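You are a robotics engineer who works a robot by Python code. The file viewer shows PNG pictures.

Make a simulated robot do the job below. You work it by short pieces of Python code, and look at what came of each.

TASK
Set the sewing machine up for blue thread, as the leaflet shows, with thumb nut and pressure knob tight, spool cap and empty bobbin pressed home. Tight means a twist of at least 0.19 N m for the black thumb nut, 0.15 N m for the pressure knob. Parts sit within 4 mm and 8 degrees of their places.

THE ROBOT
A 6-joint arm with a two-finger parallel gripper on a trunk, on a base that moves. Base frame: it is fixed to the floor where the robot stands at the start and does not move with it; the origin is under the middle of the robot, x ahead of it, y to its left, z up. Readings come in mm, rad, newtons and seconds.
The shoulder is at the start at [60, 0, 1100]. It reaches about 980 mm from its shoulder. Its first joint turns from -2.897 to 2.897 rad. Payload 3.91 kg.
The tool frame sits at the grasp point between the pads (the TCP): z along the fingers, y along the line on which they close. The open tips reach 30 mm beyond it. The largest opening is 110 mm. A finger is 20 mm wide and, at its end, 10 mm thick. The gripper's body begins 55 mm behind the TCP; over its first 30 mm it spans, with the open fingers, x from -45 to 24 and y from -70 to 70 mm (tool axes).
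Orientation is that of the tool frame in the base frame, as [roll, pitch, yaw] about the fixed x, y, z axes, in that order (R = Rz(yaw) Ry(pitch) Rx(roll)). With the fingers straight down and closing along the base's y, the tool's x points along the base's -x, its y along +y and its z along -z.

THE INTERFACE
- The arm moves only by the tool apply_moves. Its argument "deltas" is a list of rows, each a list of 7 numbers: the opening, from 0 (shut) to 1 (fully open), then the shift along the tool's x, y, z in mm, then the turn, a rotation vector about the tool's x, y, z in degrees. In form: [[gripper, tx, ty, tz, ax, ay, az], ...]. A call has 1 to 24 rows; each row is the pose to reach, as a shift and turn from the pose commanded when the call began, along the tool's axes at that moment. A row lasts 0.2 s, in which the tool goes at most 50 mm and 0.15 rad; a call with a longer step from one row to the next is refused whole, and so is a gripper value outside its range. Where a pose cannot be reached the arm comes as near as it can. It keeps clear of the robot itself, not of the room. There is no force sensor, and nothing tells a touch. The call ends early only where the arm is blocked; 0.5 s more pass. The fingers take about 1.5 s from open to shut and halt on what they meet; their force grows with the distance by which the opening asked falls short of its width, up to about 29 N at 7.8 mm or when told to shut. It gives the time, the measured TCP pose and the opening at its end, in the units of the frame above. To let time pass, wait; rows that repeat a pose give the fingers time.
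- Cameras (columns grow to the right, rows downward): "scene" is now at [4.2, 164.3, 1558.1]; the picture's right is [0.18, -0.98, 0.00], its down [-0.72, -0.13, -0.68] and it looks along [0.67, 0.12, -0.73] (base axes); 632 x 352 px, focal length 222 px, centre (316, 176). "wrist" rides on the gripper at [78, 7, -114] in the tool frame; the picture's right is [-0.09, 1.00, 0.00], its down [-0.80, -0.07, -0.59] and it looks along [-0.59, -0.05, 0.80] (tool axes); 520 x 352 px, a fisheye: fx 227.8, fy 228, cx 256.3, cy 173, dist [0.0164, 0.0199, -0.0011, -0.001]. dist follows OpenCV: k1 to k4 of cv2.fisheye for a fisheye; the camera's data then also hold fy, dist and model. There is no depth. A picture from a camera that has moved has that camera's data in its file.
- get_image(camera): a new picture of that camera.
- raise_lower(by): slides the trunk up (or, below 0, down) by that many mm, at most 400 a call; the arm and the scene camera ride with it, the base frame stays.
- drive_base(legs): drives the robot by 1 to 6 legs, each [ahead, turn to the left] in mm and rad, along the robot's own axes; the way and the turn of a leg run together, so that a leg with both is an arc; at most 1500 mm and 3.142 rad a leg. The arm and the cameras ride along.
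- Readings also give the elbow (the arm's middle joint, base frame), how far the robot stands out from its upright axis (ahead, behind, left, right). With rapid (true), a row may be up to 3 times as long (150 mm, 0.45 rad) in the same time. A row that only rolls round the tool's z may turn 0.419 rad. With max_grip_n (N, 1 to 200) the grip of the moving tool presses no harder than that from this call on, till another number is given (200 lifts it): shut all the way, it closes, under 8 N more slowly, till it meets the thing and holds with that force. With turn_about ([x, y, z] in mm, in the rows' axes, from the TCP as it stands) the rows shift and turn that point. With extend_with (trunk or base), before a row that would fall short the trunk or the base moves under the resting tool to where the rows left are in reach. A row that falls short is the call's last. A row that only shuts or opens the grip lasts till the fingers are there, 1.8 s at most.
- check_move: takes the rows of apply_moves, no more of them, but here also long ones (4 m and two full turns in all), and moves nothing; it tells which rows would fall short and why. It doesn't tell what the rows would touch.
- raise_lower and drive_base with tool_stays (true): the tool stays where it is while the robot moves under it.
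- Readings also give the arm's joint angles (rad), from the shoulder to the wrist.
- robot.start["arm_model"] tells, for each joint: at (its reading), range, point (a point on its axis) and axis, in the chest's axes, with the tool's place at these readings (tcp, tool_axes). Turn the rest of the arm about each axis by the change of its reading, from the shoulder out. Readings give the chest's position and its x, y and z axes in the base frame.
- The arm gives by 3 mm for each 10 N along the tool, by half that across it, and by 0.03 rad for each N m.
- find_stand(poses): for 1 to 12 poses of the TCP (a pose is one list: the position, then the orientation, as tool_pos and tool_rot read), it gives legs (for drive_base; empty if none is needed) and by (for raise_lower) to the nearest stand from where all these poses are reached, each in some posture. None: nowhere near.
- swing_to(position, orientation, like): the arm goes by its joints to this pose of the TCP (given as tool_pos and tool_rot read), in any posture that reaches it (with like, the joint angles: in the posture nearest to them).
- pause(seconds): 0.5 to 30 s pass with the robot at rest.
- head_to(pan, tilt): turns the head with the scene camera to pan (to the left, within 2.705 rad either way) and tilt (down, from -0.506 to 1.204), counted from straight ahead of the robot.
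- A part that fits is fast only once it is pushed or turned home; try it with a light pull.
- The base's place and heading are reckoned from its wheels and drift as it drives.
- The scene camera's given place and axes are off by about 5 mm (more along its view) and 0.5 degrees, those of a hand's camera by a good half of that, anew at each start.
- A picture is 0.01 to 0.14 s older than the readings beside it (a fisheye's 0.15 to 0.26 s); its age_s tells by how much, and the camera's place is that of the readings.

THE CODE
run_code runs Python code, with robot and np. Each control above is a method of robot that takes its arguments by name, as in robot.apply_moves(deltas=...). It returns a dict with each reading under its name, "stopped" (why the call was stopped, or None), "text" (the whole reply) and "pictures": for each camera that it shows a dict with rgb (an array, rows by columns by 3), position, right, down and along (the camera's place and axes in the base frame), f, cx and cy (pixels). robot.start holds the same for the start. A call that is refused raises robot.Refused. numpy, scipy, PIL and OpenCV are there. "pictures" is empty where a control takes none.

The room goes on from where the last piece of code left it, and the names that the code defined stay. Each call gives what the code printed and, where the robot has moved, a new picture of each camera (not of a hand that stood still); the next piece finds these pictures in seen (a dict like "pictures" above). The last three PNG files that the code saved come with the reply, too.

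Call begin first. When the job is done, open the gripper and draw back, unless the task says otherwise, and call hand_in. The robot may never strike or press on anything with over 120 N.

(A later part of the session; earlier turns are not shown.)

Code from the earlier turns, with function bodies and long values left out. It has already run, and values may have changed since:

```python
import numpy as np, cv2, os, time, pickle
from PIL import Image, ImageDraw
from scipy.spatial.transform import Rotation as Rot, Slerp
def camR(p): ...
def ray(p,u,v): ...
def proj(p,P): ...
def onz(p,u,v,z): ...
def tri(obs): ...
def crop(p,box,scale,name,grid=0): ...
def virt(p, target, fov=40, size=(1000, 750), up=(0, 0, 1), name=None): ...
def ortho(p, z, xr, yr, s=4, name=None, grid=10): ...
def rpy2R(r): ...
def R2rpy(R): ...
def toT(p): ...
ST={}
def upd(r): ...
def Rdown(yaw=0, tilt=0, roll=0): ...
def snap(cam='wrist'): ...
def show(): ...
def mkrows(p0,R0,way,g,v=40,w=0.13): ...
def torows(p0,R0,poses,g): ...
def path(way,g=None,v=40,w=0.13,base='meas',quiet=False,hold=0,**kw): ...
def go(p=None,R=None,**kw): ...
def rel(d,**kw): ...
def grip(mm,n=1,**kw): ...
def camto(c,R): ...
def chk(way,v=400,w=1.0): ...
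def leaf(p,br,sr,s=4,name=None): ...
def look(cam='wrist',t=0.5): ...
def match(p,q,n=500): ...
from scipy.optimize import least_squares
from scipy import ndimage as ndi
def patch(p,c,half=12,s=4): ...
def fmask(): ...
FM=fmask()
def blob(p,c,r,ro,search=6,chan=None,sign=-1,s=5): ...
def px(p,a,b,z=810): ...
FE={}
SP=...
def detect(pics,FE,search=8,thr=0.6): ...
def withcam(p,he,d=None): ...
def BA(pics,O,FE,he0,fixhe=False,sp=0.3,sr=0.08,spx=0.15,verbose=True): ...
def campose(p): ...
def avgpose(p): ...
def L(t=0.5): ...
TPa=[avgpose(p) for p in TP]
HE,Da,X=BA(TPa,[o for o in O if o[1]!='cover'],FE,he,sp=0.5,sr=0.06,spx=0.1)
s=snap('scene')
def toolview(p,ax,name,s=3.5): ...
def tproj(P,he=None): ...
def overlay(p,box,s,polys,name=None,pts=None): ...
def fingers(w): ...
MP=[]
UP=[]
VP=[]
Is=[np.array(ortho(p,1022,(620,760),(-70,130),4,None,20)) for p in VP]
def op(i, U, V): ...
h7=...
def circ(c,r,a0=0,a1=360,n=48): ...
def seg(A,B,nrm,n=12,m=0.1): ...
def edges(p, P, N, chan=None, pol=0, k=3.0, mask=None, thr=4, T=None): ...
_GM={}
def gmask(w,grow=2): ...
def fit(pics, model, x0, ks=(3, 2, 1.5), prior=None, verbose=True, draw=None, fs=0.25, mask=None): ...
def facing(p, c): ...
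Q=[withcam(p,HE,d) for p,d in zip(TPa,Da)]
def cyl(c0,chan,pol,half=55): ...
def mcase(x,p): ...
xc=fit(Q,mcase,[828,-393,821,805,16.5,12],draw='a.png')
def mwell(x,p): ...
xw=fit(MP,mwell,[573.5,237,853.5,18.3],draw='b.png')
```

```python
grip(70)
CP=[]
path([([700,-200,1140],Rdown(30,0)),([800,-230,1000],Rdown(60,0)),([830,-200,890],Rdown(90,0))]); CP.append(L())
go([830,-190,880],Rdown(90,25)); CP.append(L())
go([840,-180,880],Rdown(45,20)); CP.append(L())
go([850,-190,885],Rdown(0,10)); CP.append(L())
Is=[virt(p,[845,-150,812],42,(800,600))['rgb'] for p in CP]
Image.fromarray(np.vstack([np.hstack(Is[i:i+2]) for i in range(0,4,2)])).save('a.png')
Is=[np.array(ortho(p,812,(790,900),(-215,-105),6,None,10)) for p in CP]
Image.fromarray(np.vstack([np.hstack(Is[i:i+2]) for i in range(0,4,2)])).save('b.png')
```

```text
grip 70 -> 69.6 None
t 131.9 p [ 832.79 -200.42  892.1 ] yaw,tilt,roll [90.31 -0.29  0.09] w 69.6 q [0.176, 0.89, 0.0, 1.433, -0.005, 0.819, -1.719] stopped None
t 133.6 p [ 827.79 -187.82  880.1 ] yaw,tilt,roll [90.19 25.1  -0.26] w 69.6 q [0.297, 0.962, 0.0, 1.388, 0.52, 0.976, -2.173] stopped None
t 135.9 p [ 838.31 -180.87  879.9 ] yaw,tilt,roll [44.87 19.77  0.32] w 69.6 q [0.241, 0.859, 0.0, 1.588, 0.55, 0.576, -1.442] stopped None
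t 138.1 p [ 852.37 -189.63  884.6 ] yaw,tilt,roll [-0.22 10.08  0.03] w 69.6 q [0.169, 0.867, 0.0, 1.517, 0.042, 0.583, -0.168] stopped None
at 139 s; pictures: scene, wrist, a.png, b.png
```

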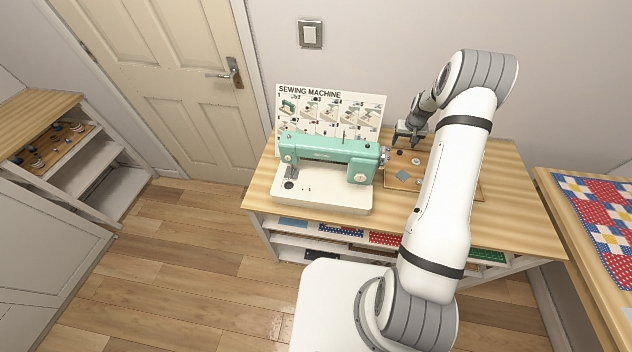

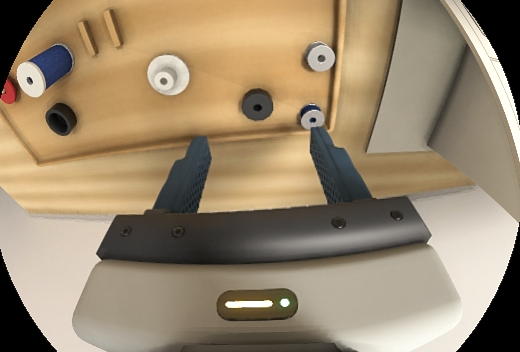

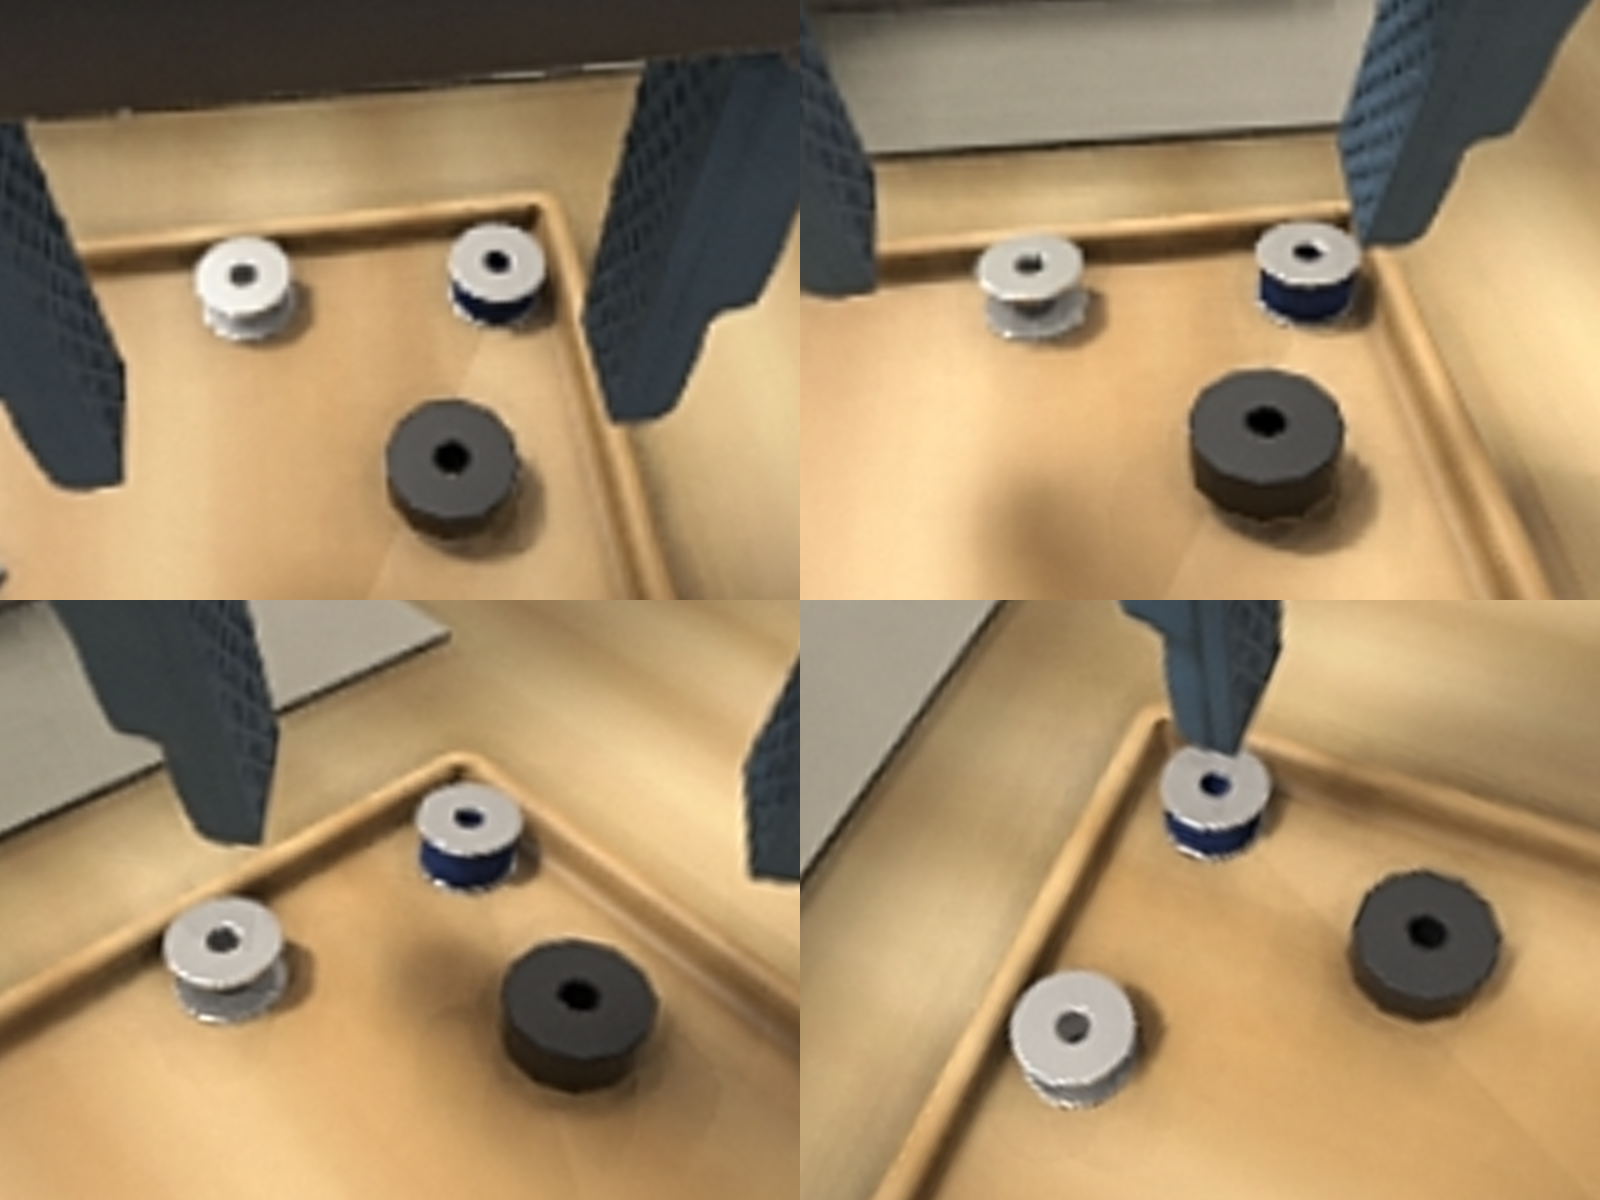

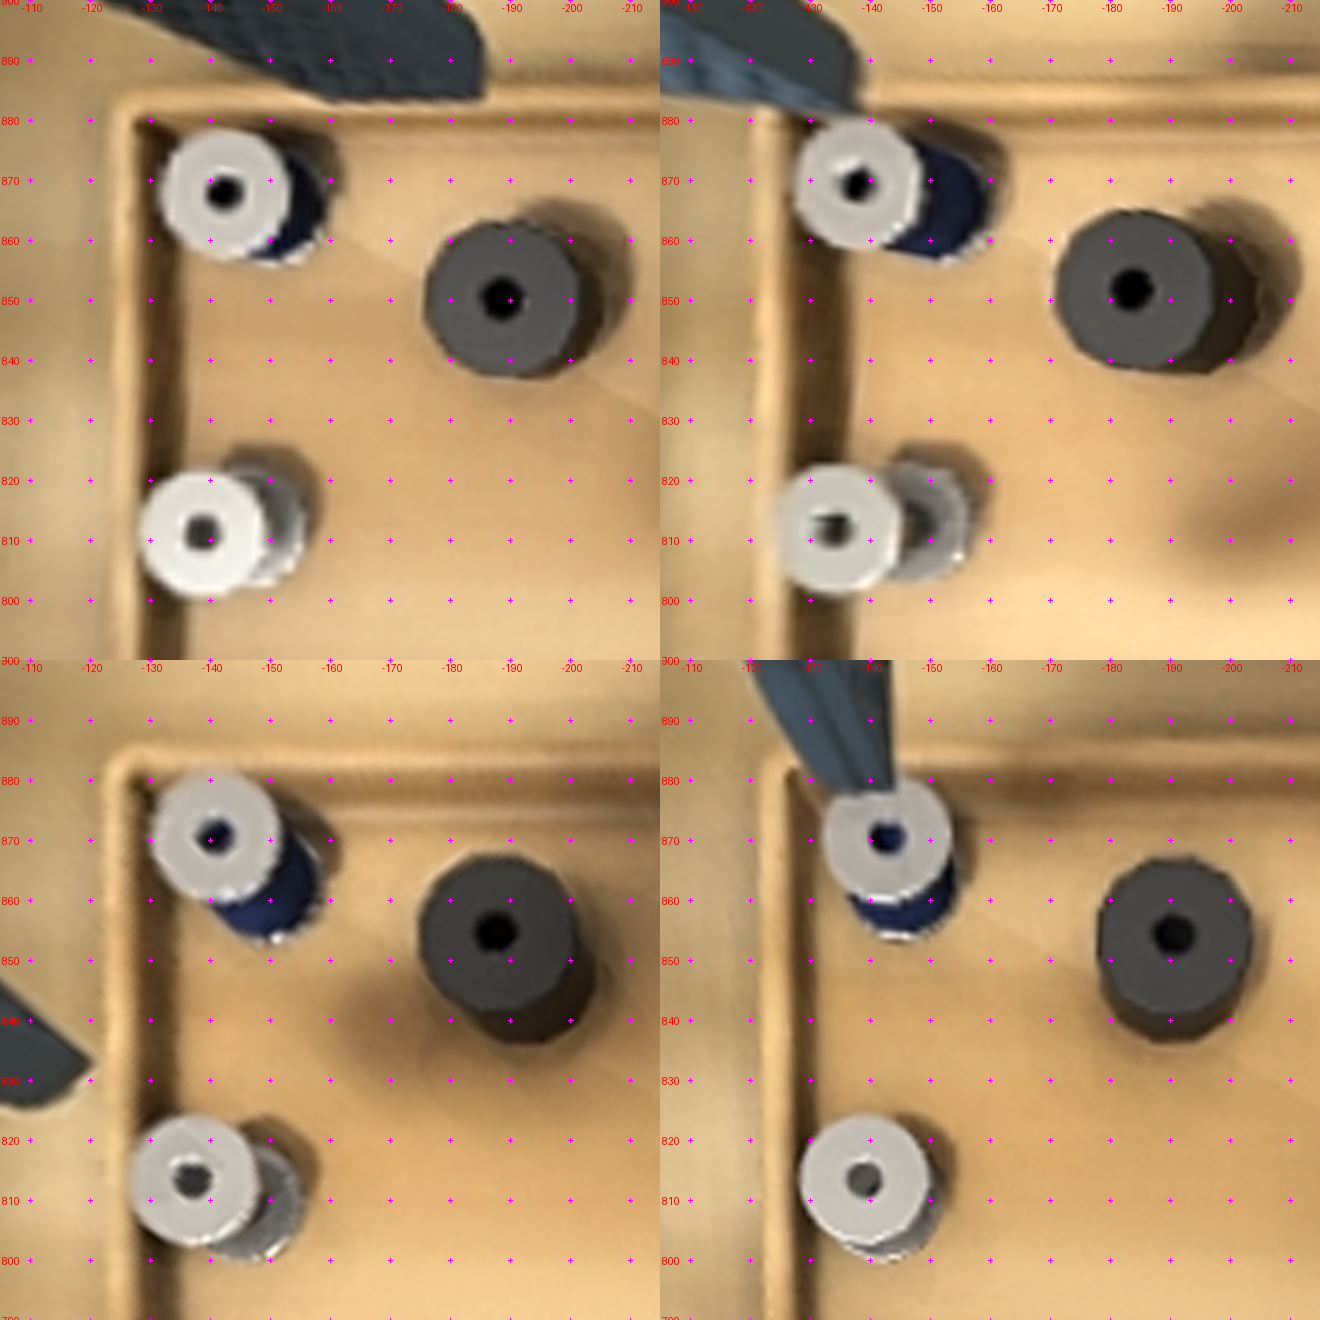

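```python
h8=r'''
LOG=[]
def mv(p=None,R=None,**kw):
    kw.setdefault('quiet',True); return go(p,R,base='cmd',**kw)
def mpath(way,**kw):
    kw.setdefault('quiet',True); return path(way,base='cmd',**kw)
def LL(t=0.5,pr=True):
    q=L(t); q['cp']=ST['cp'].copy(); q['cR']=ST['cR'].copy(); q['q']=ST['q']
    dp=q['tp']-q['cp']; dr=Rot.from_matrix(q['tR']@q['cR'].T).as_rotvec(degrees=True); LOG.append((q['cp'],dp,dr))
    if pr: print('#%d'%q['id'],'cmd',q['cp'],'tip',q['tp']+q['tR']@[0,0,30],'meas-cmd',dp,dr,'w',q['w'],'q',ST['q'][4:])
    return q
def tcp(c,R,x=0,y=0,z=30): return np.array(c,float)-R@np.array([x,y,z],float)
'''
open('h8.py','w').write(h8); exec(h8)
R15=Rdown(0,15)
mv([850,-200,920],R15); LL()
grip(48)
for c in ([840,-394,890],[829.7,-394,860],[829.7,-394,845],[829.7,-394,835]):
    mv(tcp(c,R15,3),R15); p=LL()
    x=fit([p],lambda x,p:mcase([x[0],x[1],*xc[2:]],p),xc[:2],draw='a.png')
```

```text
#59 cmd [ 850. -200.  920.] tip [ 857.45 -199.51  890.96] meas-cmd [-0.31  0.46 -0.06] [ 0.08 -0.   -0.08] w 69.6 q [0.084, 0.517, -0.223]
grip 48 -> 47.5 None
#60 cmd [ 835.13 -394.    919.75] tip [ 843.38 -393.5   891.94] meas-cmd [0.47 0.44 1.16] [ 0.13 -0.02 -0.08] w 47.5 q [0.194, 0.651, -0.604]
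fit [ 829.37 -393.69] n 55 mad 0.065
#61 cmd [ 824.83 -394.    889.75] tip [ 834.79 -394.42  861.68] meas-cmd [ 2.19 -0.49  0.91] [ 0.16 -0.02 -0.1 ] w 47.5 q [0.215, 0.588, -0.635]
fit [ 829.73 -394.  ] n 56 mad 0.112
#62 cmd [ 824.83 -394.    874.75] tip [ 832.99 -395.44  846.5 ] meas-cmd [ 0.41 -1.47  0.73] [ 0.09  0.03 -0.11] w 47.5 q [0.223, 0.565, -0.648]
fit [ 828.57 -393.94] n 56 mad 0.098
#63 cmd [ 824.83 -394.    864.75] tip [ 833.75 -395.57  835.01] meas-cmd [ 1.18 -1.62 -0.76] [ 0.13  0.05 -0.17] w 47.5 q [0.23, 0.55, -0.654]
fit [ 828.86 -394.01] n 56 mad 0.081
at 146 s; pictures: scene, wrist, a.png
```

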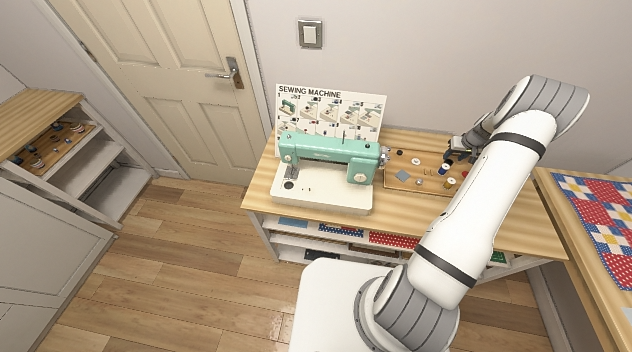

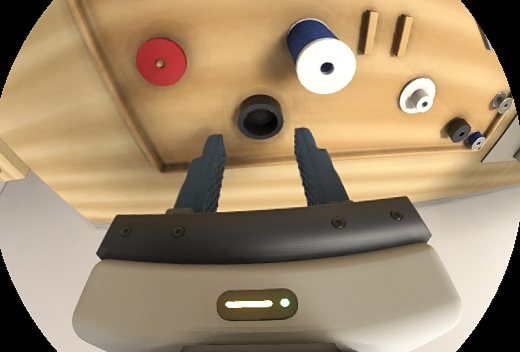

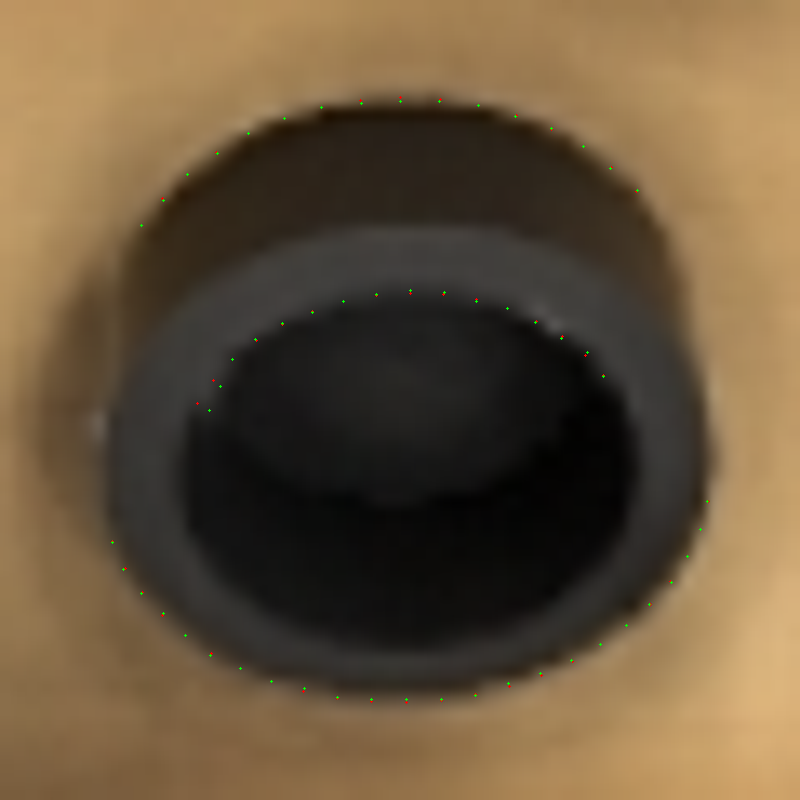

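```python
def pnp(p,keys=None,pr=True):
    global FM
    FM=gmask(p['w'],1); O=[]
    for k in (keys or TRAYK):
        r,ro,ch,sg=SP[k]; b=blob(p,FE[k],r,ro,3,ch,sg)
        if b and b[1]>0.9: O.append((k,b[0]))
    if len(O)<2: print('few',O); return p
    Xs=np.array([FE[k] for k,_ in O]); U=np.array([u for _,u in O])
    s=least_squares(lambda d:np.concatenate([((proj(withcam(p,HE,d),Xs)-U)/0.12).ravel(),d/np.array([.6]*3+[.06]*3)]),np.zeros(6),loss='soft_l1',f_scale=2)
    d=s.x; q=withcam(p,HE,d); q['tp']=p['tp']+d[:3]; q['tR']=Rot.from_rotvec(d[3:],degrees=True).as_matrix()@p['tR']
    if pr: print('   pnp',[k for k,_ in O],d,'res',np.abs(s.fun[:-6]).max().round(1),'tip',q['tp']+q['tR']@[0,0,30],'true-cmd',q['tp']-p['cp'])
    return q
TRAYK=['bs','ys','felt','cap','bb','eb','nut','g1','g2']
q=pnp(p)
mv(tcp([829,-392.8,822],R15,3),R15,v=10); q=pnp(LL())
mv(tcp([829,-392.8,814.8],R15,3),R15,v=5); q=pnp(LL())
crop(q,(180,80,340,200),7,'a.png')
```

```text
pnp ['bs', 'felt', 'cap', 'bb', 'nut'] [ 0.65 -0.03  0.05 -0.    0.02  0.03] res 0.7 tip [ 834.39 -395.6   835.06] true-cmd [ 1.83 -1.65 -0.71]
#64 cmd [ 824.13 -392.8   851.75] tip [ 833.95 -393.58  821.61] meas-cmd [ 2.06 -0.81 -1.17] [ 0.1   0.03 -0.17] w 47.5 q [0.237, 0.527, -0.661]
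   pnp ['bs', 'felt', 'cap', 'bb', 'nut'] [-0.37 -0.02 -0.46  0.01  0.02  0.02] res 1.2 tip [ 833.57 -393.6   821.15] true-cmd [ 1.69 -0.84 -1.62]
#65 cmd [ 824.13 -392.8   844.55] tip [ 833.31 -392.65  814.68] meas-cmd [ 1.4   0.12 -0.9 ] [ 0.09 -0.01 -0.1 ] w 47.5 q [0.241, 0.518, -0.667]
   pnp ['bs', 'felt', 'cap', 'bb', 'nut'] [ 0.6  -0.95 -0.19  0.01  0.05 -0.02] res 1.0 tip [ 833.88 -393.6   814.48] true-cmd [ 2.   -0.84 -1.09]
at 149 s; pictures: scene, wrist, a.png
```

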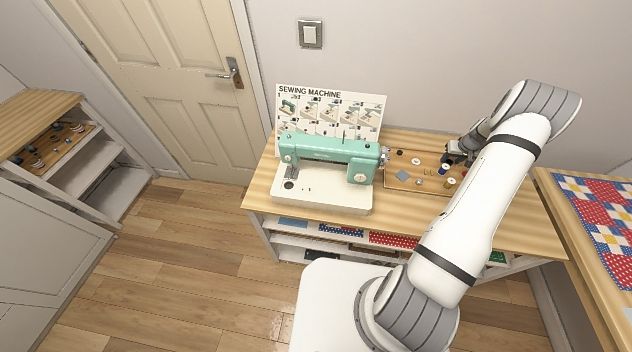

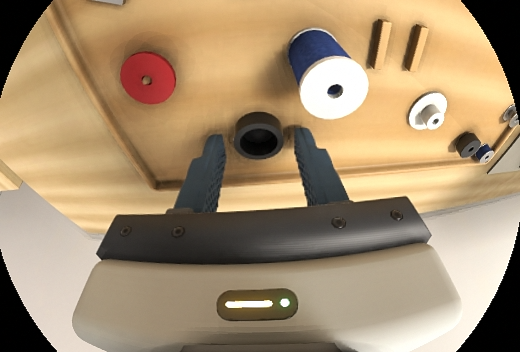

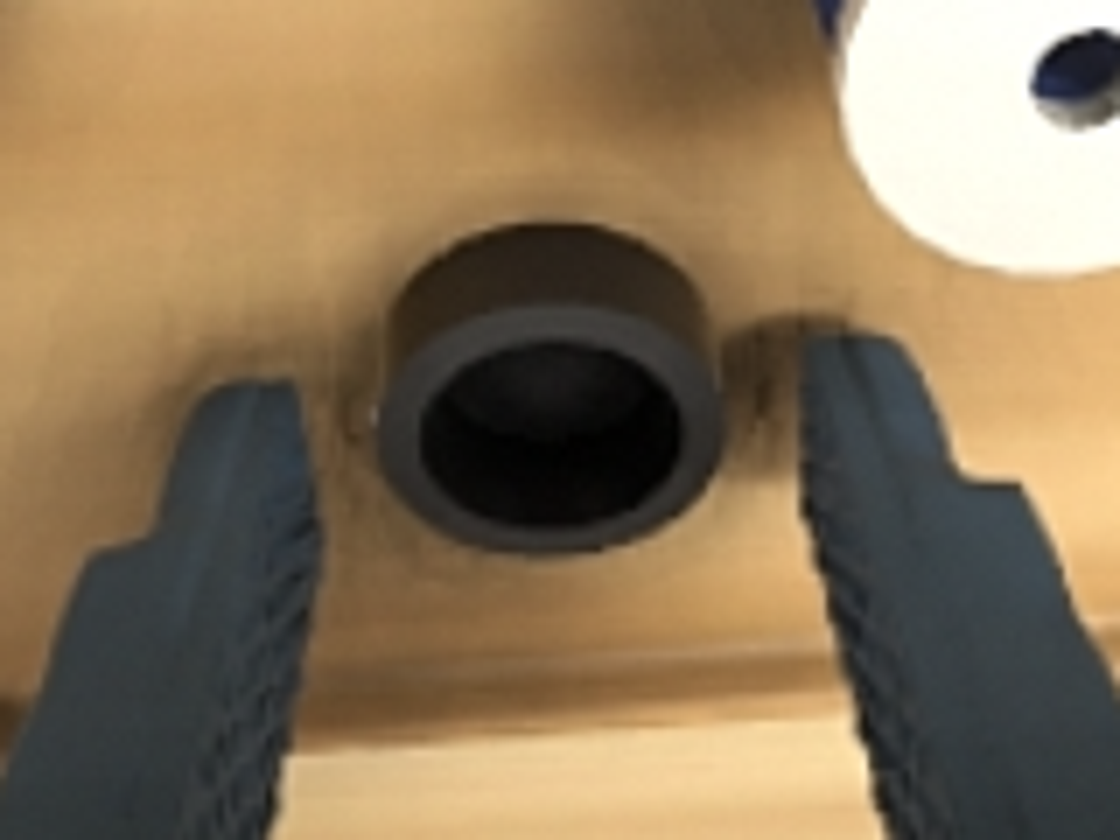

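```python
grip(0,max_grip_n=12); q1=pnp(LL())
def casem(x,p,c=xc): return mcase([x[0],x[1],*c[2:]],p)
x=fit([q1],casem,xc[:2])
def intool(p,P): return p['tR'].T@(np.array(P,float)-p['tp'])
hold=intool(q1,[x[0],x[1],xc[2]]); print('case top in tool',hold)
rel([0,0,25],v=8,quiet=True); q2=LL()
def heldfit(p,hold,model,zref,draw=None,**kw):
    c=p['tp']+p['tR']@hold
    x=fit([p],lambda x,p:model(x,c[2]-zref,p),c[:2],draw=draw,**kw); h=intool(p,[x[0],x[1],c[2]]); print('   in tool',h); return h
mc2=lambda x,dz,p:(lambda f:[(*circ([x[0],x[1],xc[2]+dz],xc[4],f+100,f+260,24),None,0),(*circ([x[0],x[1],xc[3]+dz],xc[4],f-55,f+55,16),None,0),(*circ([x[0],x[1],xc[2]+dz],xc[5],f-70,f+70,16),None,1)])(facing(p,[x[0],x[1],0]))
heldfit(q2,hold,mc2,xc[2],'a.png')
```

```text
grip 0 -> 33.6 None
#66 cmd [ 824.13 -392.8   844.55] tip [ 832.65 -393.75  813.05] meas-cmd [ 0.77 -0.99 -2.52] [ 0.12  0.03 -0.14] w 33.5 q [0.241, 0.518, -0.667]
   pnp ['bs', 'felt', 'cap', 'bb', 'nut'] [ 0.9  -0.07  0.48  0.01  0.04  0.01] res 1.0 tip [ 833.53 -393.81  813.53] true-cmd [ 1.67 -1.06 -2.04]
fit [ 829.34 -394.1 ] n 49 mad 0.096
case top in tool [ 2.61 -0.28 23.53]
#67 cmd [ 824.13 -392.8   869.55] tip [ 832.93 -394.34  840.22] meas-cmd [ 1.04 -1.57 -0.36] [ 0.1   0.02 -0.12] w 33.5 q [0.227, 0.553, -0.649]
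fit [ 828.75 -394.65] n 49 mad 0.092
   in tool [ 2.6  -0.31 23.53]
at 152 s; pictures: scene, wrist, a.png
```

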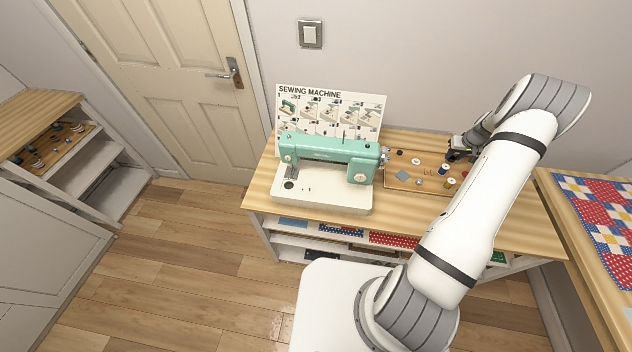

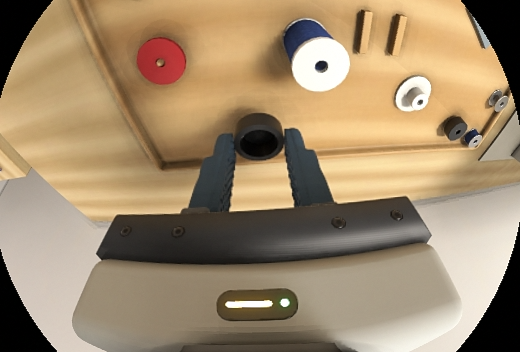

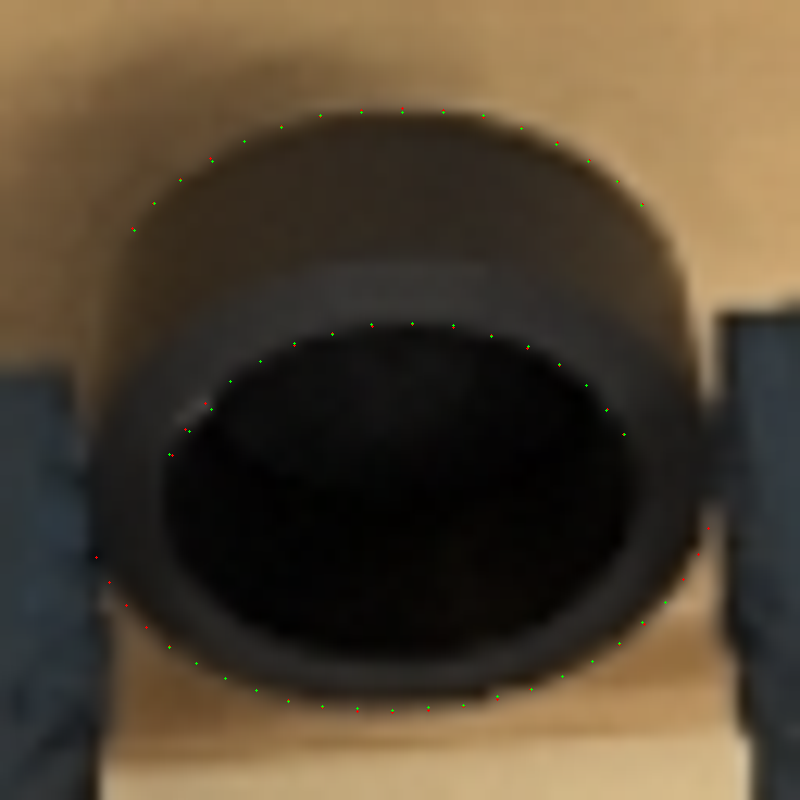

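```python
WELL=np.array([573.3,237.2,853.5])
def at(c,R,hold): return np.array(c,float)-R@hold
mpath([(at([829,-394,920],R15,hold),R15),(at([540,-250,930],R15,hold),R15),(at([540,237,930],R15,hold),R15),(at([555,237,915],R15,hold),R15)],v=30)
q=LL(); heldfit(q,hold,mc2,xc[2])
def wellfit(p,draw=None,excl=None):
    M=gmask(p['w']).copy()
    if excl is not None: cv2.fillConvexPoly(M,cv2.convexHull(proj(p,excl).round().astype(np.int32)),1)
    return fit([p],lambda x,p:mwell([x[0],x[1],xw[2],xw[3]],p),WELL[:2],draw=draw,mask=M)
def hull(p,hold,r,h0,h1):
    c=p['tp']+p['tR']@hold; return np.vstack([circ(c+[0,0,h0],r)[0],circ(c+[0,0,h1],r)[0]])
wellfit(q,'a.png',hull(q,hold,19,1,-16))
s=snap('scene'); crop(s,(240,120,340,220),8,'b.png')
```

```text
#68 cmd [551.43 237.28 938.4 ] tip [ 546.76 -191.71  923.39] meas-cmd [ -12.43 -429.04   13.97] [ 0.12  0.01 -0.12] w 33.5 q [0.592, 0.14, -0.874]
fit [ 542.62 -192.01] n 49 mad 0.12
   in tool [ 2.56 -0.29 23.54]
Traceback (most recent call last):
  File "code30", line 12, in <module>
    wellfit(q,'a.png',hull(q,hold,19,1,-16))
    ~~~~~~~^^^^^^^^^^^^^^^^^^^^^^^^^^^^^^^^^
  File "code30", line 9, in wellfit
    return fit([p],lambda x,p:mwell([x[0],x[1],xw[2],xw[3]],p),WELL[:2],draw=draw,mask=M)
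ValueError: need at least one array to concatenate
at 157 s; pictures: scene, wrist
```

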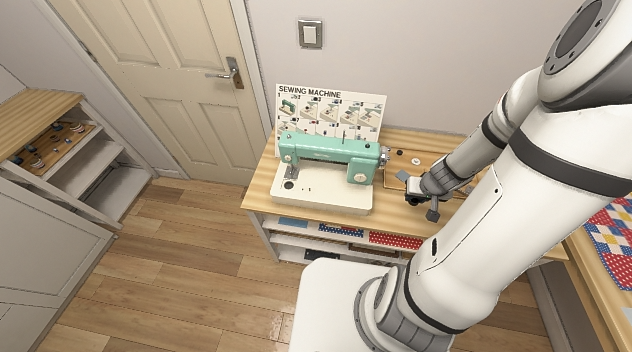

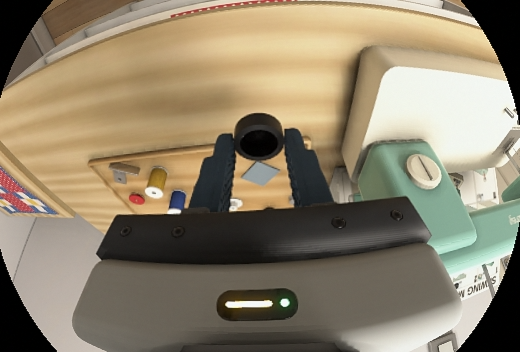

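```python
print(ST['r']['text']); show()
ST['cp']=q['tp'].copy(); ST['cR']=R15.copy(); LOG.pop()
def chk2(way,v=60,w=0.3):
    poses=mkrows(ST['cp'],ST['cR'],way,1,v,w); r=robot.check_move(deltas=torows(ST['cp'],ST['cR'],poses,ST['g'])); print(len(poses),r['text']); return r
r=chk2([(at([540,237,930],R15,hold),R15)],v=30)
print(r.keys())
```

```text
t: 156.9
tool_pos: [571.6, -12.8, 952.7]
tool_rot: [3.139, 0.262, -2.825]
width: 33.5
joint angles: [0.33, 0.213, 0.0, 2.564, 0.592, 0.14, -0.874]
elbow: [355.2, -34.6, 1483.0]
trunk travel left (down, up): [-525.0, 85.0]
robot x, y, heading: [174.9, -56.3, 0.351]
stands out: [415.0, 260.0, 263.0, 263.0]
chest position: [176.4, -55.7, 1099.3]
chest axes: [[0.9394, 0.343, -0.0001], [-0.343, 0.9394, 0.0], [0.0, 0.0001, 1.0]]
head pan, tilt: [0.148, 0.948]
t 156.9 p [ 538.67 -191.63  952.7 ] yaw,tilt,roll [-0.16 15.01  0.15] w 33.5 q [0.33, 0.213, 0.0, 2.564, 0.592, 0.14, -0.874] stopped None
15 would fall short: row 1, 2, 3, 4, 5, 6 (row 1: joint 3 at its end (1 is at the shoulder); short by 20.0 mm and 0.0 rad; another posture of the arm reaches the last pose; with extend_with the robot looks for a place from which the rows are in reach)
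dict_keys(['stopped', 'text', 'would fall short', 'pictures'])
at 157 s; pictures: scene, wrist
```

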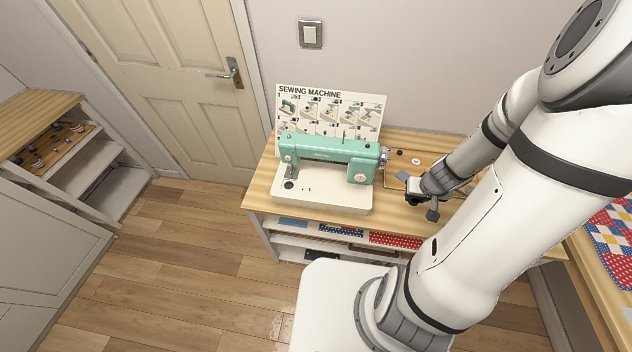

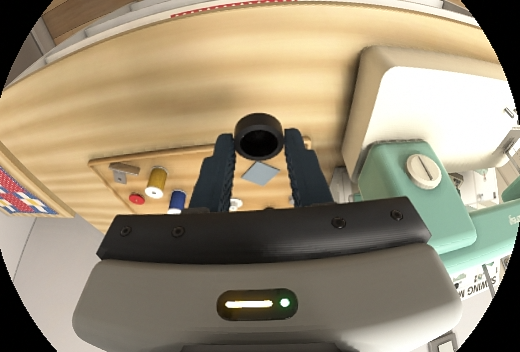

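```python
h9=r'''
def path(way,g=None,v=40,w=0.13,base='cmd',quiet=False,hold=0,tol=10,**kw):
    if g is None: g=ST['g']
    p0,R0=(ST['p'],ST['R']) if base=='meas' else (ST['cp'],ST['cR'])
    poses=mkrows(p0,R0,way,g,v,w); poses+= [poses[-1]]*hold
    while poses:
        ch,poses=poses[:24],poses[24:]
        rows=torows(p0,R0,ch,g)
        c=robot.check_move(deltas=rows)
        if 'every row is in reach' not in c['text']: print(c['text']); raise RuntimeError('not in reach; chunk not run')
        r=robot.apply_moves(deltas=rows,**kw); upd(r); ST['g']=g
        p0,R0=ch[-1]; ST['cp'],ST['cR']=p0.copy(),R0.copy()
        if r['stopped'] or np.linalg.norm(ST['p']-p0)>tol or Rot.from_matrix(ST['R'].T@R0).magnitude()>0.06:
            print('STOPPED',r['stopped'],r['text']); show(); raise RuntimeError('stopped')
    if not quiet: show()
    return r
def resync(R=None):
    q=L(); ST['cp']=q['tp'].copy(); ST['cR']=q['tR'].copy() if R is None else R.copy()
'''
open('h9.py','w').write(h9); exec(h9)
mpath([([560,-210,1000],R15),([620,-200,1160],R15),([620,100,1160],R15),([540,237,1130],R15),(at([540,237,930],R15,hold),R15),(at([555,237,915],R15,hold),R15)],v=30)
q=LL(); heldfit(q,hold,mc2,xc[2])
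wellfit(q,'a.png',hull(q,hold,19,1,-16))
s=snap('scene'); crop(s,(240,120,340,220),8,'b.png')
```

```text
#69 cmd [551.43 237.28 938.4 ] tip [563.21 239.84 910.38] meas-cmd [4.03 2.52 0.96] [ 0.09  0.04 -0.13] w 33.5 q [-0.49, 0.429, 1.306]
fit [559.18 239.53] n 47 mad 0.108
   in tool [ 2.45 -0.31 23.57]
fit [573.63 236.81] n 44 mad 0.181
at 164 s; pictures: scene, wrist, a.png, b.png
```

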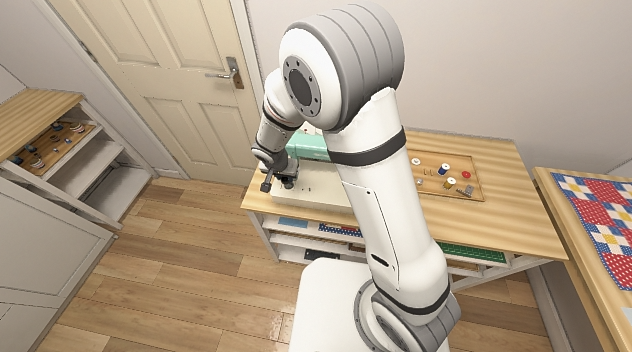

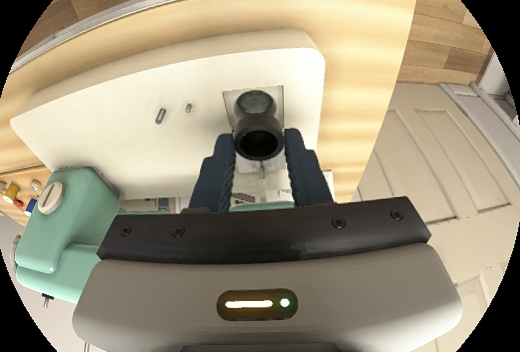

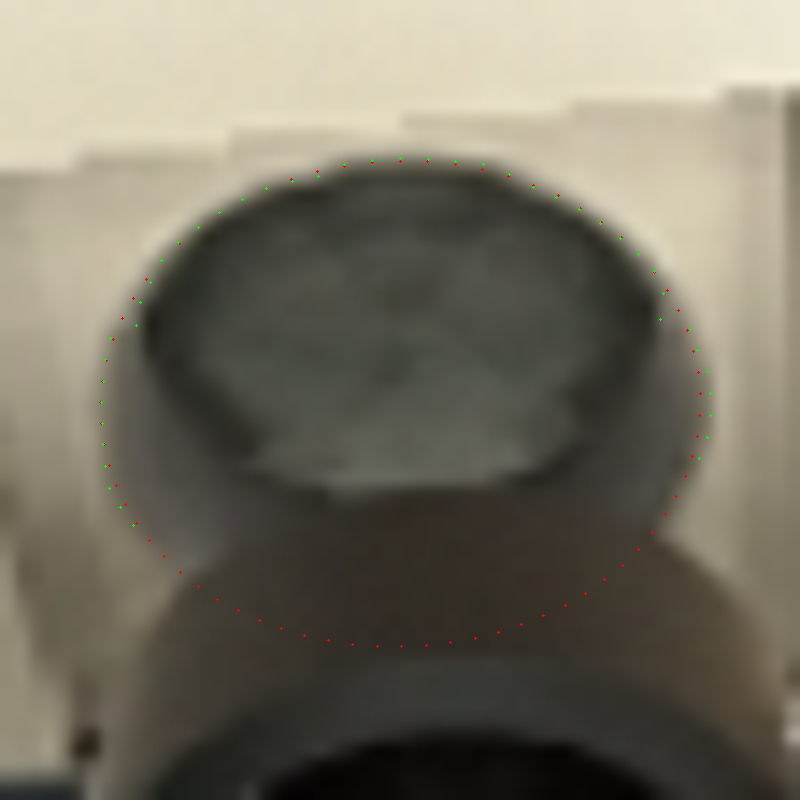

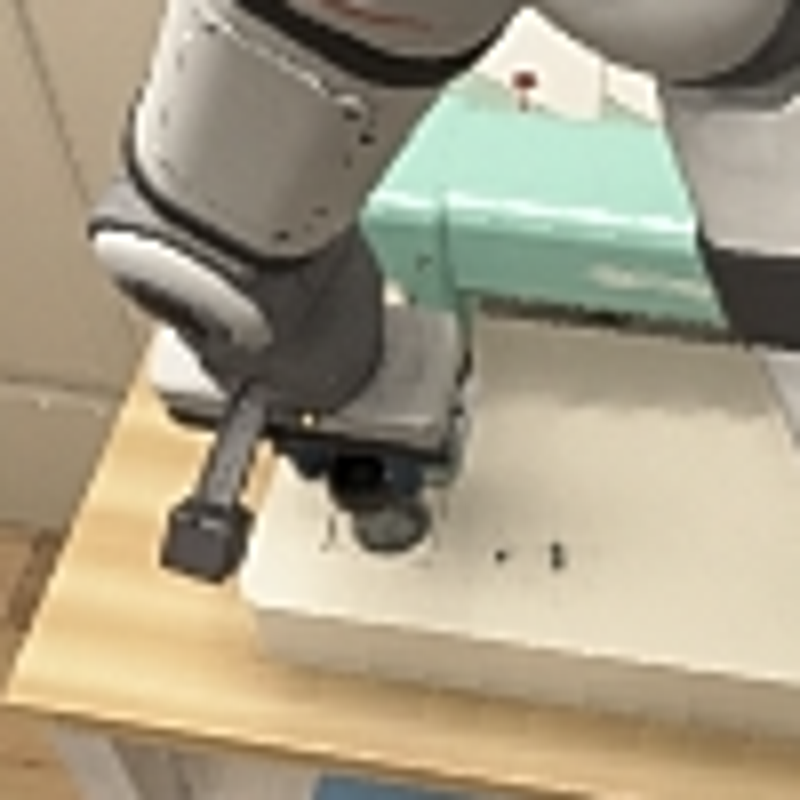

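```python
def rebase(d): ST['cp']=ST['cp']+np.array(d,float)
ST['cR']=Rot.from_rotvec([0.1,0.02,-0.12],degrees=True).as_matrix()@ST['cR']
rebase([3.7,2.7,0.7])
for z in (885,876):
    mv(at([573.3,237.2,z],R15,hold),R15,v=8)
    q=LL(); c=q['tp']+q['tR']@hold; wv=wellfit(q,'a.png',hull(q,hold,18.5,1,-15)); print('case',c,'case-well',c[:2]-wv)
crop(q,(180,80,340,200),7,'b.png')
```

```text
#71 cmd [569.73 237.48 908.4 ] tip [573.84 236.09 879.93] meas-cmd [-3.64 -1.44  0.51] [ 0.11  0.04 -0.09] w 33.5 q [-0.559, 0.372, 1.358]
fit [572.66 237.09] n 38 mad 0.216
case [569.65 235.8  885.51] case-well [-3.01 -1.29]
#72 cmd [569.73 237.48 899.4 ] tip [575.32 236.01 870.92] meas-cmd [-2.13 -1.52  0.51] [ 0.14  0.1  -0.14] w 33.5 q [-0.585, 0.354, 1.384]
fit [573.44 237.53] n 31 mad 0.106
case [571.13 235.73 876.5 ] case-well [-2.31 -1.8 ]
at 168 s; pictures: scene, wrist, a.png, b.png
```

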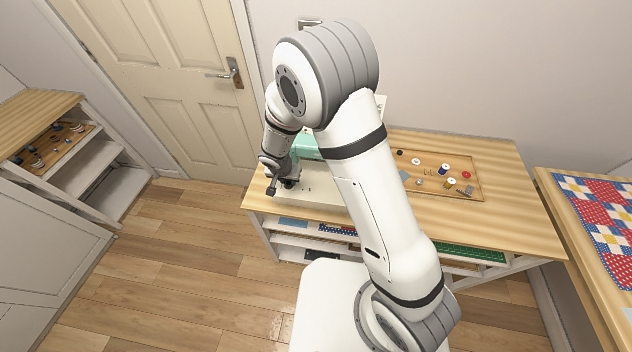

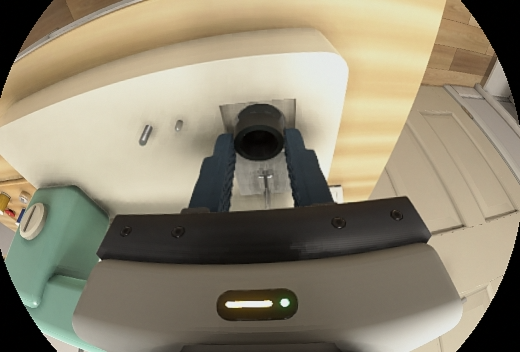

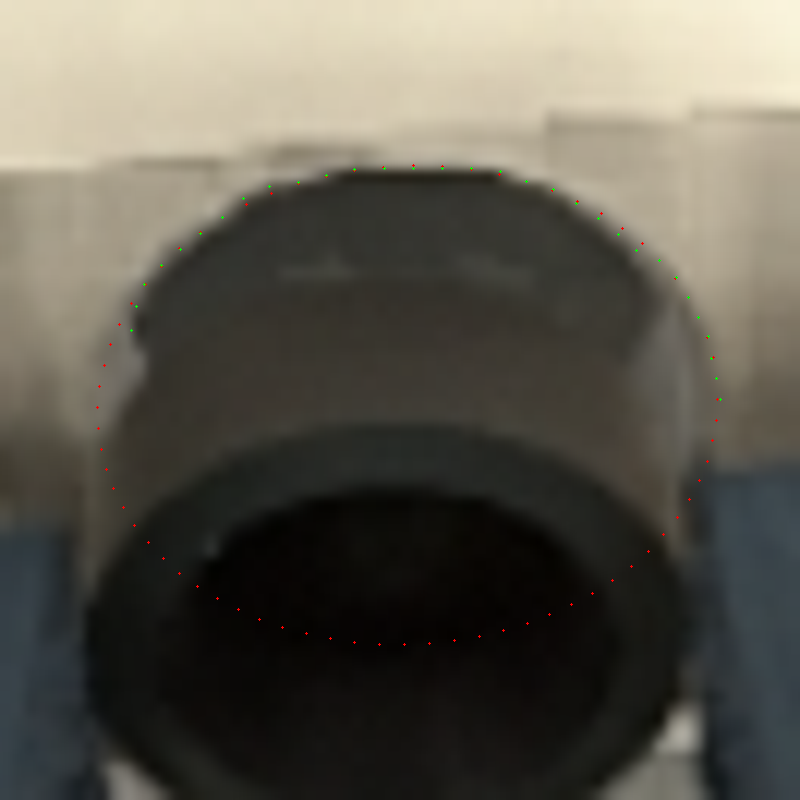

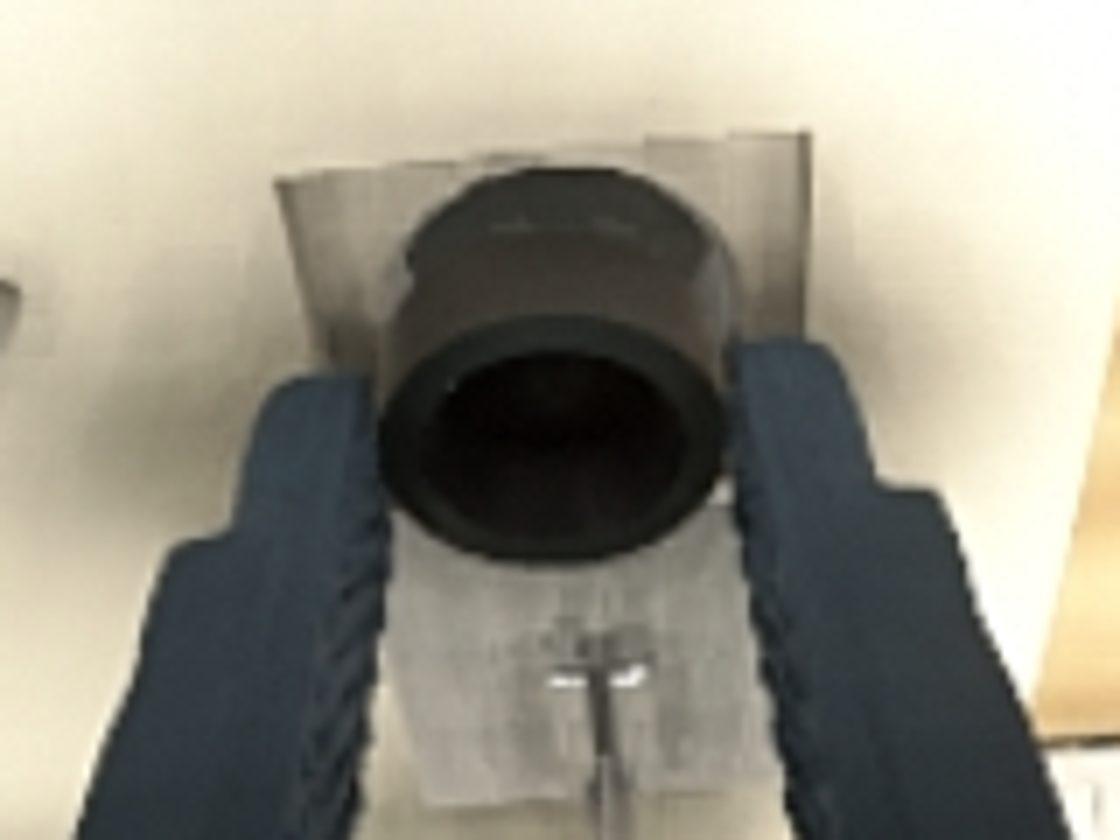

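```python
rel([2.5,1.6,-2],quiet=True)
q=LL(); c=q['tp']+q['tR']@hold; wv=wellfit(q,'a.png',hull(q,hold,18.5,1,-15)); print('case',c,'case-well',c[:2]-wv)
rel([0,0,-2],quiet=True)
q=LL(); c=q['tp']+q['tR']@hold; wv=wellfit(q,'a.png',hull(q,hold,18.5,1,-15)); print('case',c,'case-well',c[:2]-wv)
```

```text
#73 cmd [572.23 239.08 897.4 ] tip [579.27 238.2  869.16] meas-cmd [-0.71 -0.92  0.74] [ 0.1   0.05 -0.09] w 33.5 q [-0.579, 0.358, 1.375]
fit [573.53 236.9 ] n 35 mad 0.333
case [575.07 237.91 874.74] case-well [1.54 1.02]
#74 cmd [572.23 239.08 895.4 ] tip [578.37 239.68 867.92] meas-cmd [-1.59  0.55  1.5 ] [ 0.09  0.07 -0.08] w 33.5 q [-0.583, 0.356, 1.382]
fit [573.21 236.92] n 30 mad 0.252
case [574.18 239.39 873.5 ] case-well [0.96 2.47]
at 170 s; pictures: scene, wrist, a.png
```

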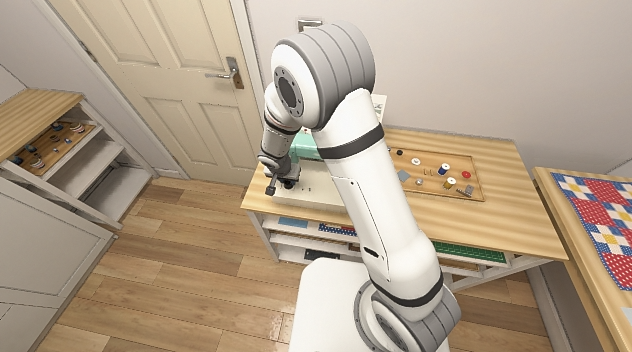

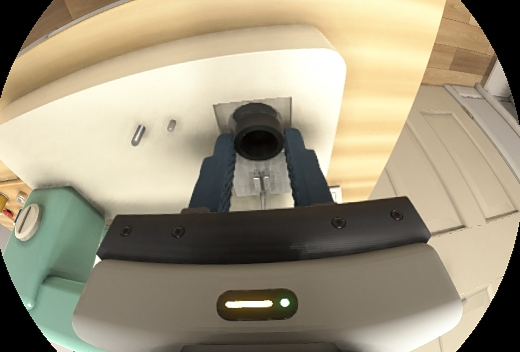

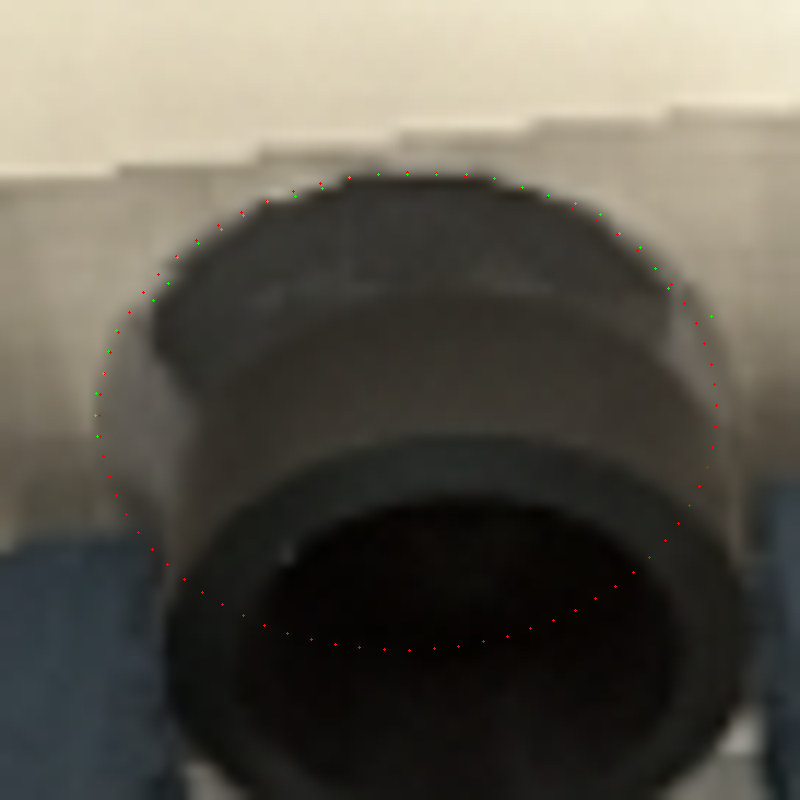

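```python
rel([-1,-1.5,8],quiet=True)
def probe(d,t=0.5):
    rel(d,quiet=True); q=LL(t,pr=False); c=q['tp']+q['tR']@hold
    M=gmask(q['w']).copy(); cv2.fillConvexPoly(M,cv2.convexHull(proj(q,hull(q,hold,18.5,1,-15)).round().astype(np.int32)),1)
    wv=fit([q],lambda x,p:mwell([x[0],x[1],xw[2],xw[3]],p),WELL[:2],mask=M,verbose=False)
    cc=q['cp']+q['cR']@hold
    print(d,'cmd',cc-WELL,'vis-cmd',c[:2]-wv-(cc-WELL)[:2],'meas-cmd',c-cc,np.array(ST['q'])*1000,ST['t'])
for d in [[0,0,0]]*3+[[0,-.5,0]]*5+[[0,.5,0]]*5+[[-.5,0,0]]*5+[[.5,0,0]]*5+[[0,0,-1]]*4: probe(d)
```

```text
[0, 0, 0] cmd [ 1.5  0.1 26.5] vis-cmd [-0.55  0.2 ] meas-cmd [-1.15 -0.14 -0.22] [-812.  590.    0. 2061. -565.  367. 1361.] 170.9
[0, 0, 0] cmd [ 1.5  0.1 26.5] vis-cmd [-0.58  0.23] meas-cmd [-1.15 -0.14 -0.22] [-812.  590.    0. 2061. -565.  367. 1361.] 171.7
[0, 0, 0] cmd [ 1.5  0.1 26.5] vis-cmd [-0.58  0.18] meas-cmd [-1.15 -0.14 -0.22] [-812.  590.    0. 2061. -565.  367. 1361.] 172.5
[0, -0.5, 0] cmd [ 1.5 -0.4 26.5] vis-cmd [-2.56 -0.61] meas-cmd [-1.89 -0.41  1.41] [-812.  588.    0. 2065. -569.  363. 1365.] 173.5
[0, -0.5, 0] cmd [ 1.5 -0.9 26.5] vis-cmd [-0.8  -0.71] meas-cmd [-1.06 -1.2   1.49] [-808.  588.    0. 2065. -565.  365. 1358.] 174.5
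[0, -0.5, 0] cmd [ 1.5 -1.4 26.5] vis-cmd [-1.28 -1.37] meas-cmd [-0.71 -1.43  0.91] [-808.  586.    0. 2068. -569.  363. 1361.] 175.5
[0, -0.5, 0] cmd [ 1.5 -1.9 26.5] vis-cmd [-1.22 -0.87] meas-cmd [-0.8  -0.97  0.86] [-808.  586.    0. 2068. -569.  363. 1361.] 176.3
[0, -0.5, 0] cmd [ 1.5 -2.4 26.5] vis-cmd [-2.27 -0.51] meas-cmd [-1.78 -1.2   0.68] [-808.  585.    0. 2072. -572.  361. 1367.] 177.3
[0, 0.5, 0] cmd [ 1.5 -1.9 26.5] vis-cmd [-2.28 -1.03] meas-cmd [-1.82 -1.76  0.63] [-808.  586.    0. 2072. -572.  361. 1367.] 178.1
[0, 0.5, 0] cmd [ 1.5 -1.4 26.5] vis-cmd [-2.3  -1.51] meas-cmd [-1.81 -2.21  0.63] [-808.  586.    0. 2072. -572.  361. 1367.] 178.9
[0, 0.5, 0] cmd [ 1.5 -0.9 26.5] vis-cmd [-2.62 -1.09] meas-cmd [-2.65 -1.29  0.71] [-810.  586.    0. 2068. -571.  363. 1367.] 179.9
[0, 0.5, 0] cmd [ 1.5 -0.4 26.5] vis-cmd [-2.02 -1.27] meas-cmd [-3.28 -1.03  1.06] [-810.  586.    0. 2068. -569.  363. 1363.] 180.8
[0, 0.5, 0] cmd [ 1.5  0.1 26.5] vis-cmd [-1.98 -1.97] meas-cmd [-3.19 -1.47  0.76] [-810.  586.    0. 2068. -569.  363. 1365.] 181.6
[-0.5, 0, 0] cmd [ 1.   0.1 26.5] vis-cmd [-1.5  -2.02] meas-cmd [-2.66 -1.47  0.76] [-810.  586.    0. 2068. -569.  363. 1365.] 182.4
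[-0.5, 0, 0] cmd [ 0.5  0.1 26.5] vis-cmd [-2.64 -1.01] meas-cmd [-2.88 -0.96  1.27] [-813.  586.    0. 2068. -571.  363. 1368.] 183.3
[-0.5, 0, 0] cmd [ 0.   0.1 26.5] vis-cmd [-2.36 -0.05] meas-cmd [-1.55 -0.15  0.67] [-817.  585.    0. 2068. -569.  365. 1370.] 184.4
[-0.5, 0, 0] cmd [-0.5  0.1 26.5] vis-cmd [-3.37  1.31] meas-cmd [-2.38  0.27  2.06] [-819.  586.    0. 2066. -569.  367. 1370.] 185.4
[-0.5, 0, 0] cmd [-1.   0.1 26.5] vis-cmd [-2.77 -0.14] meas-cmd [-2.24 -0.64  0.95] [-817.  585.    0. 2070. -572.  365. 1375.] 186.4
[0.5, 0, 0] cmd [-0.5  0.1 26.5] vis-cmd [-3.14 -0.18] meas-cmd [-2.69 -0.56  0.6 ] [-817.  586.    0. 2070. -572.  363. 1375.] 187.2
[0.5, 0, 0] cmd [ 0.   0.1 26.5] vis-cmd [-3.28  0.66] meas-cmd [-2.55 -0.67  1.26] [-815.  588.    0. 2066. -571.  365. 1372.] 188.1
[0.5, 0, 0] cmd [ 0.5  0.1 26.5] vis-cmd [-1.9   0.62] meas-cmd [-1.47  1.19  1.16] [-815.  588.    0. 2065. -567.  367. 1365.] 189.1
[0.5, 0, 0] cmd [ 1.   0.1 26.5] vis-cmd [-2.31  0.78] meas-cmd [-1.92  1.26  0.85] [-815.  588.    0. 2063. -567.  367. 1367.] 189.9
[0.5, 0, 0] cmd [ 1.5  0.1 26.5] vis-cmd [-2.7  -0.78] meas-cmd [-2.51 -0.88  0.71] [-812.  590.    0. 2065. -569.  363. 1367.] 190.8
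[0, 0, -1] cmd [ 1.5  0.1 25.5] vis-cmd [-0.96  0.07] meas-cmd [-0.33 -0.73  0.86] [-812.  592.    0. 2063. -567.  365. 1363.] 191.8
[0, 0, -1] cmd [ 1.5  0.1 24.5] vis-cmd [-2.23 -0.62] meas-cmd [-2.58  0.05  0.74] [-812.  593.    0. 2065. -572.  361. 1370.] 192.8
[0, 0, -1] cmd [ 1.5  0.1 23.5] vis-cmd [-2.33 -1.52] meas-cmd [-1.22 -1.69  1.  ] [-810.  595.    0. 2066. -578.  358. 1375.] 193.8
[0, 0, -1] cmd [ 1.5  0.1 22.5] vis-cmd [-2.35 -0.5 ] meas-cmd [-2.09  0.26  1.56] [-812.  597.    0. 2063. -578.  358. 1375.] 194.9
at 195 s; pictures: scene, wrist
```

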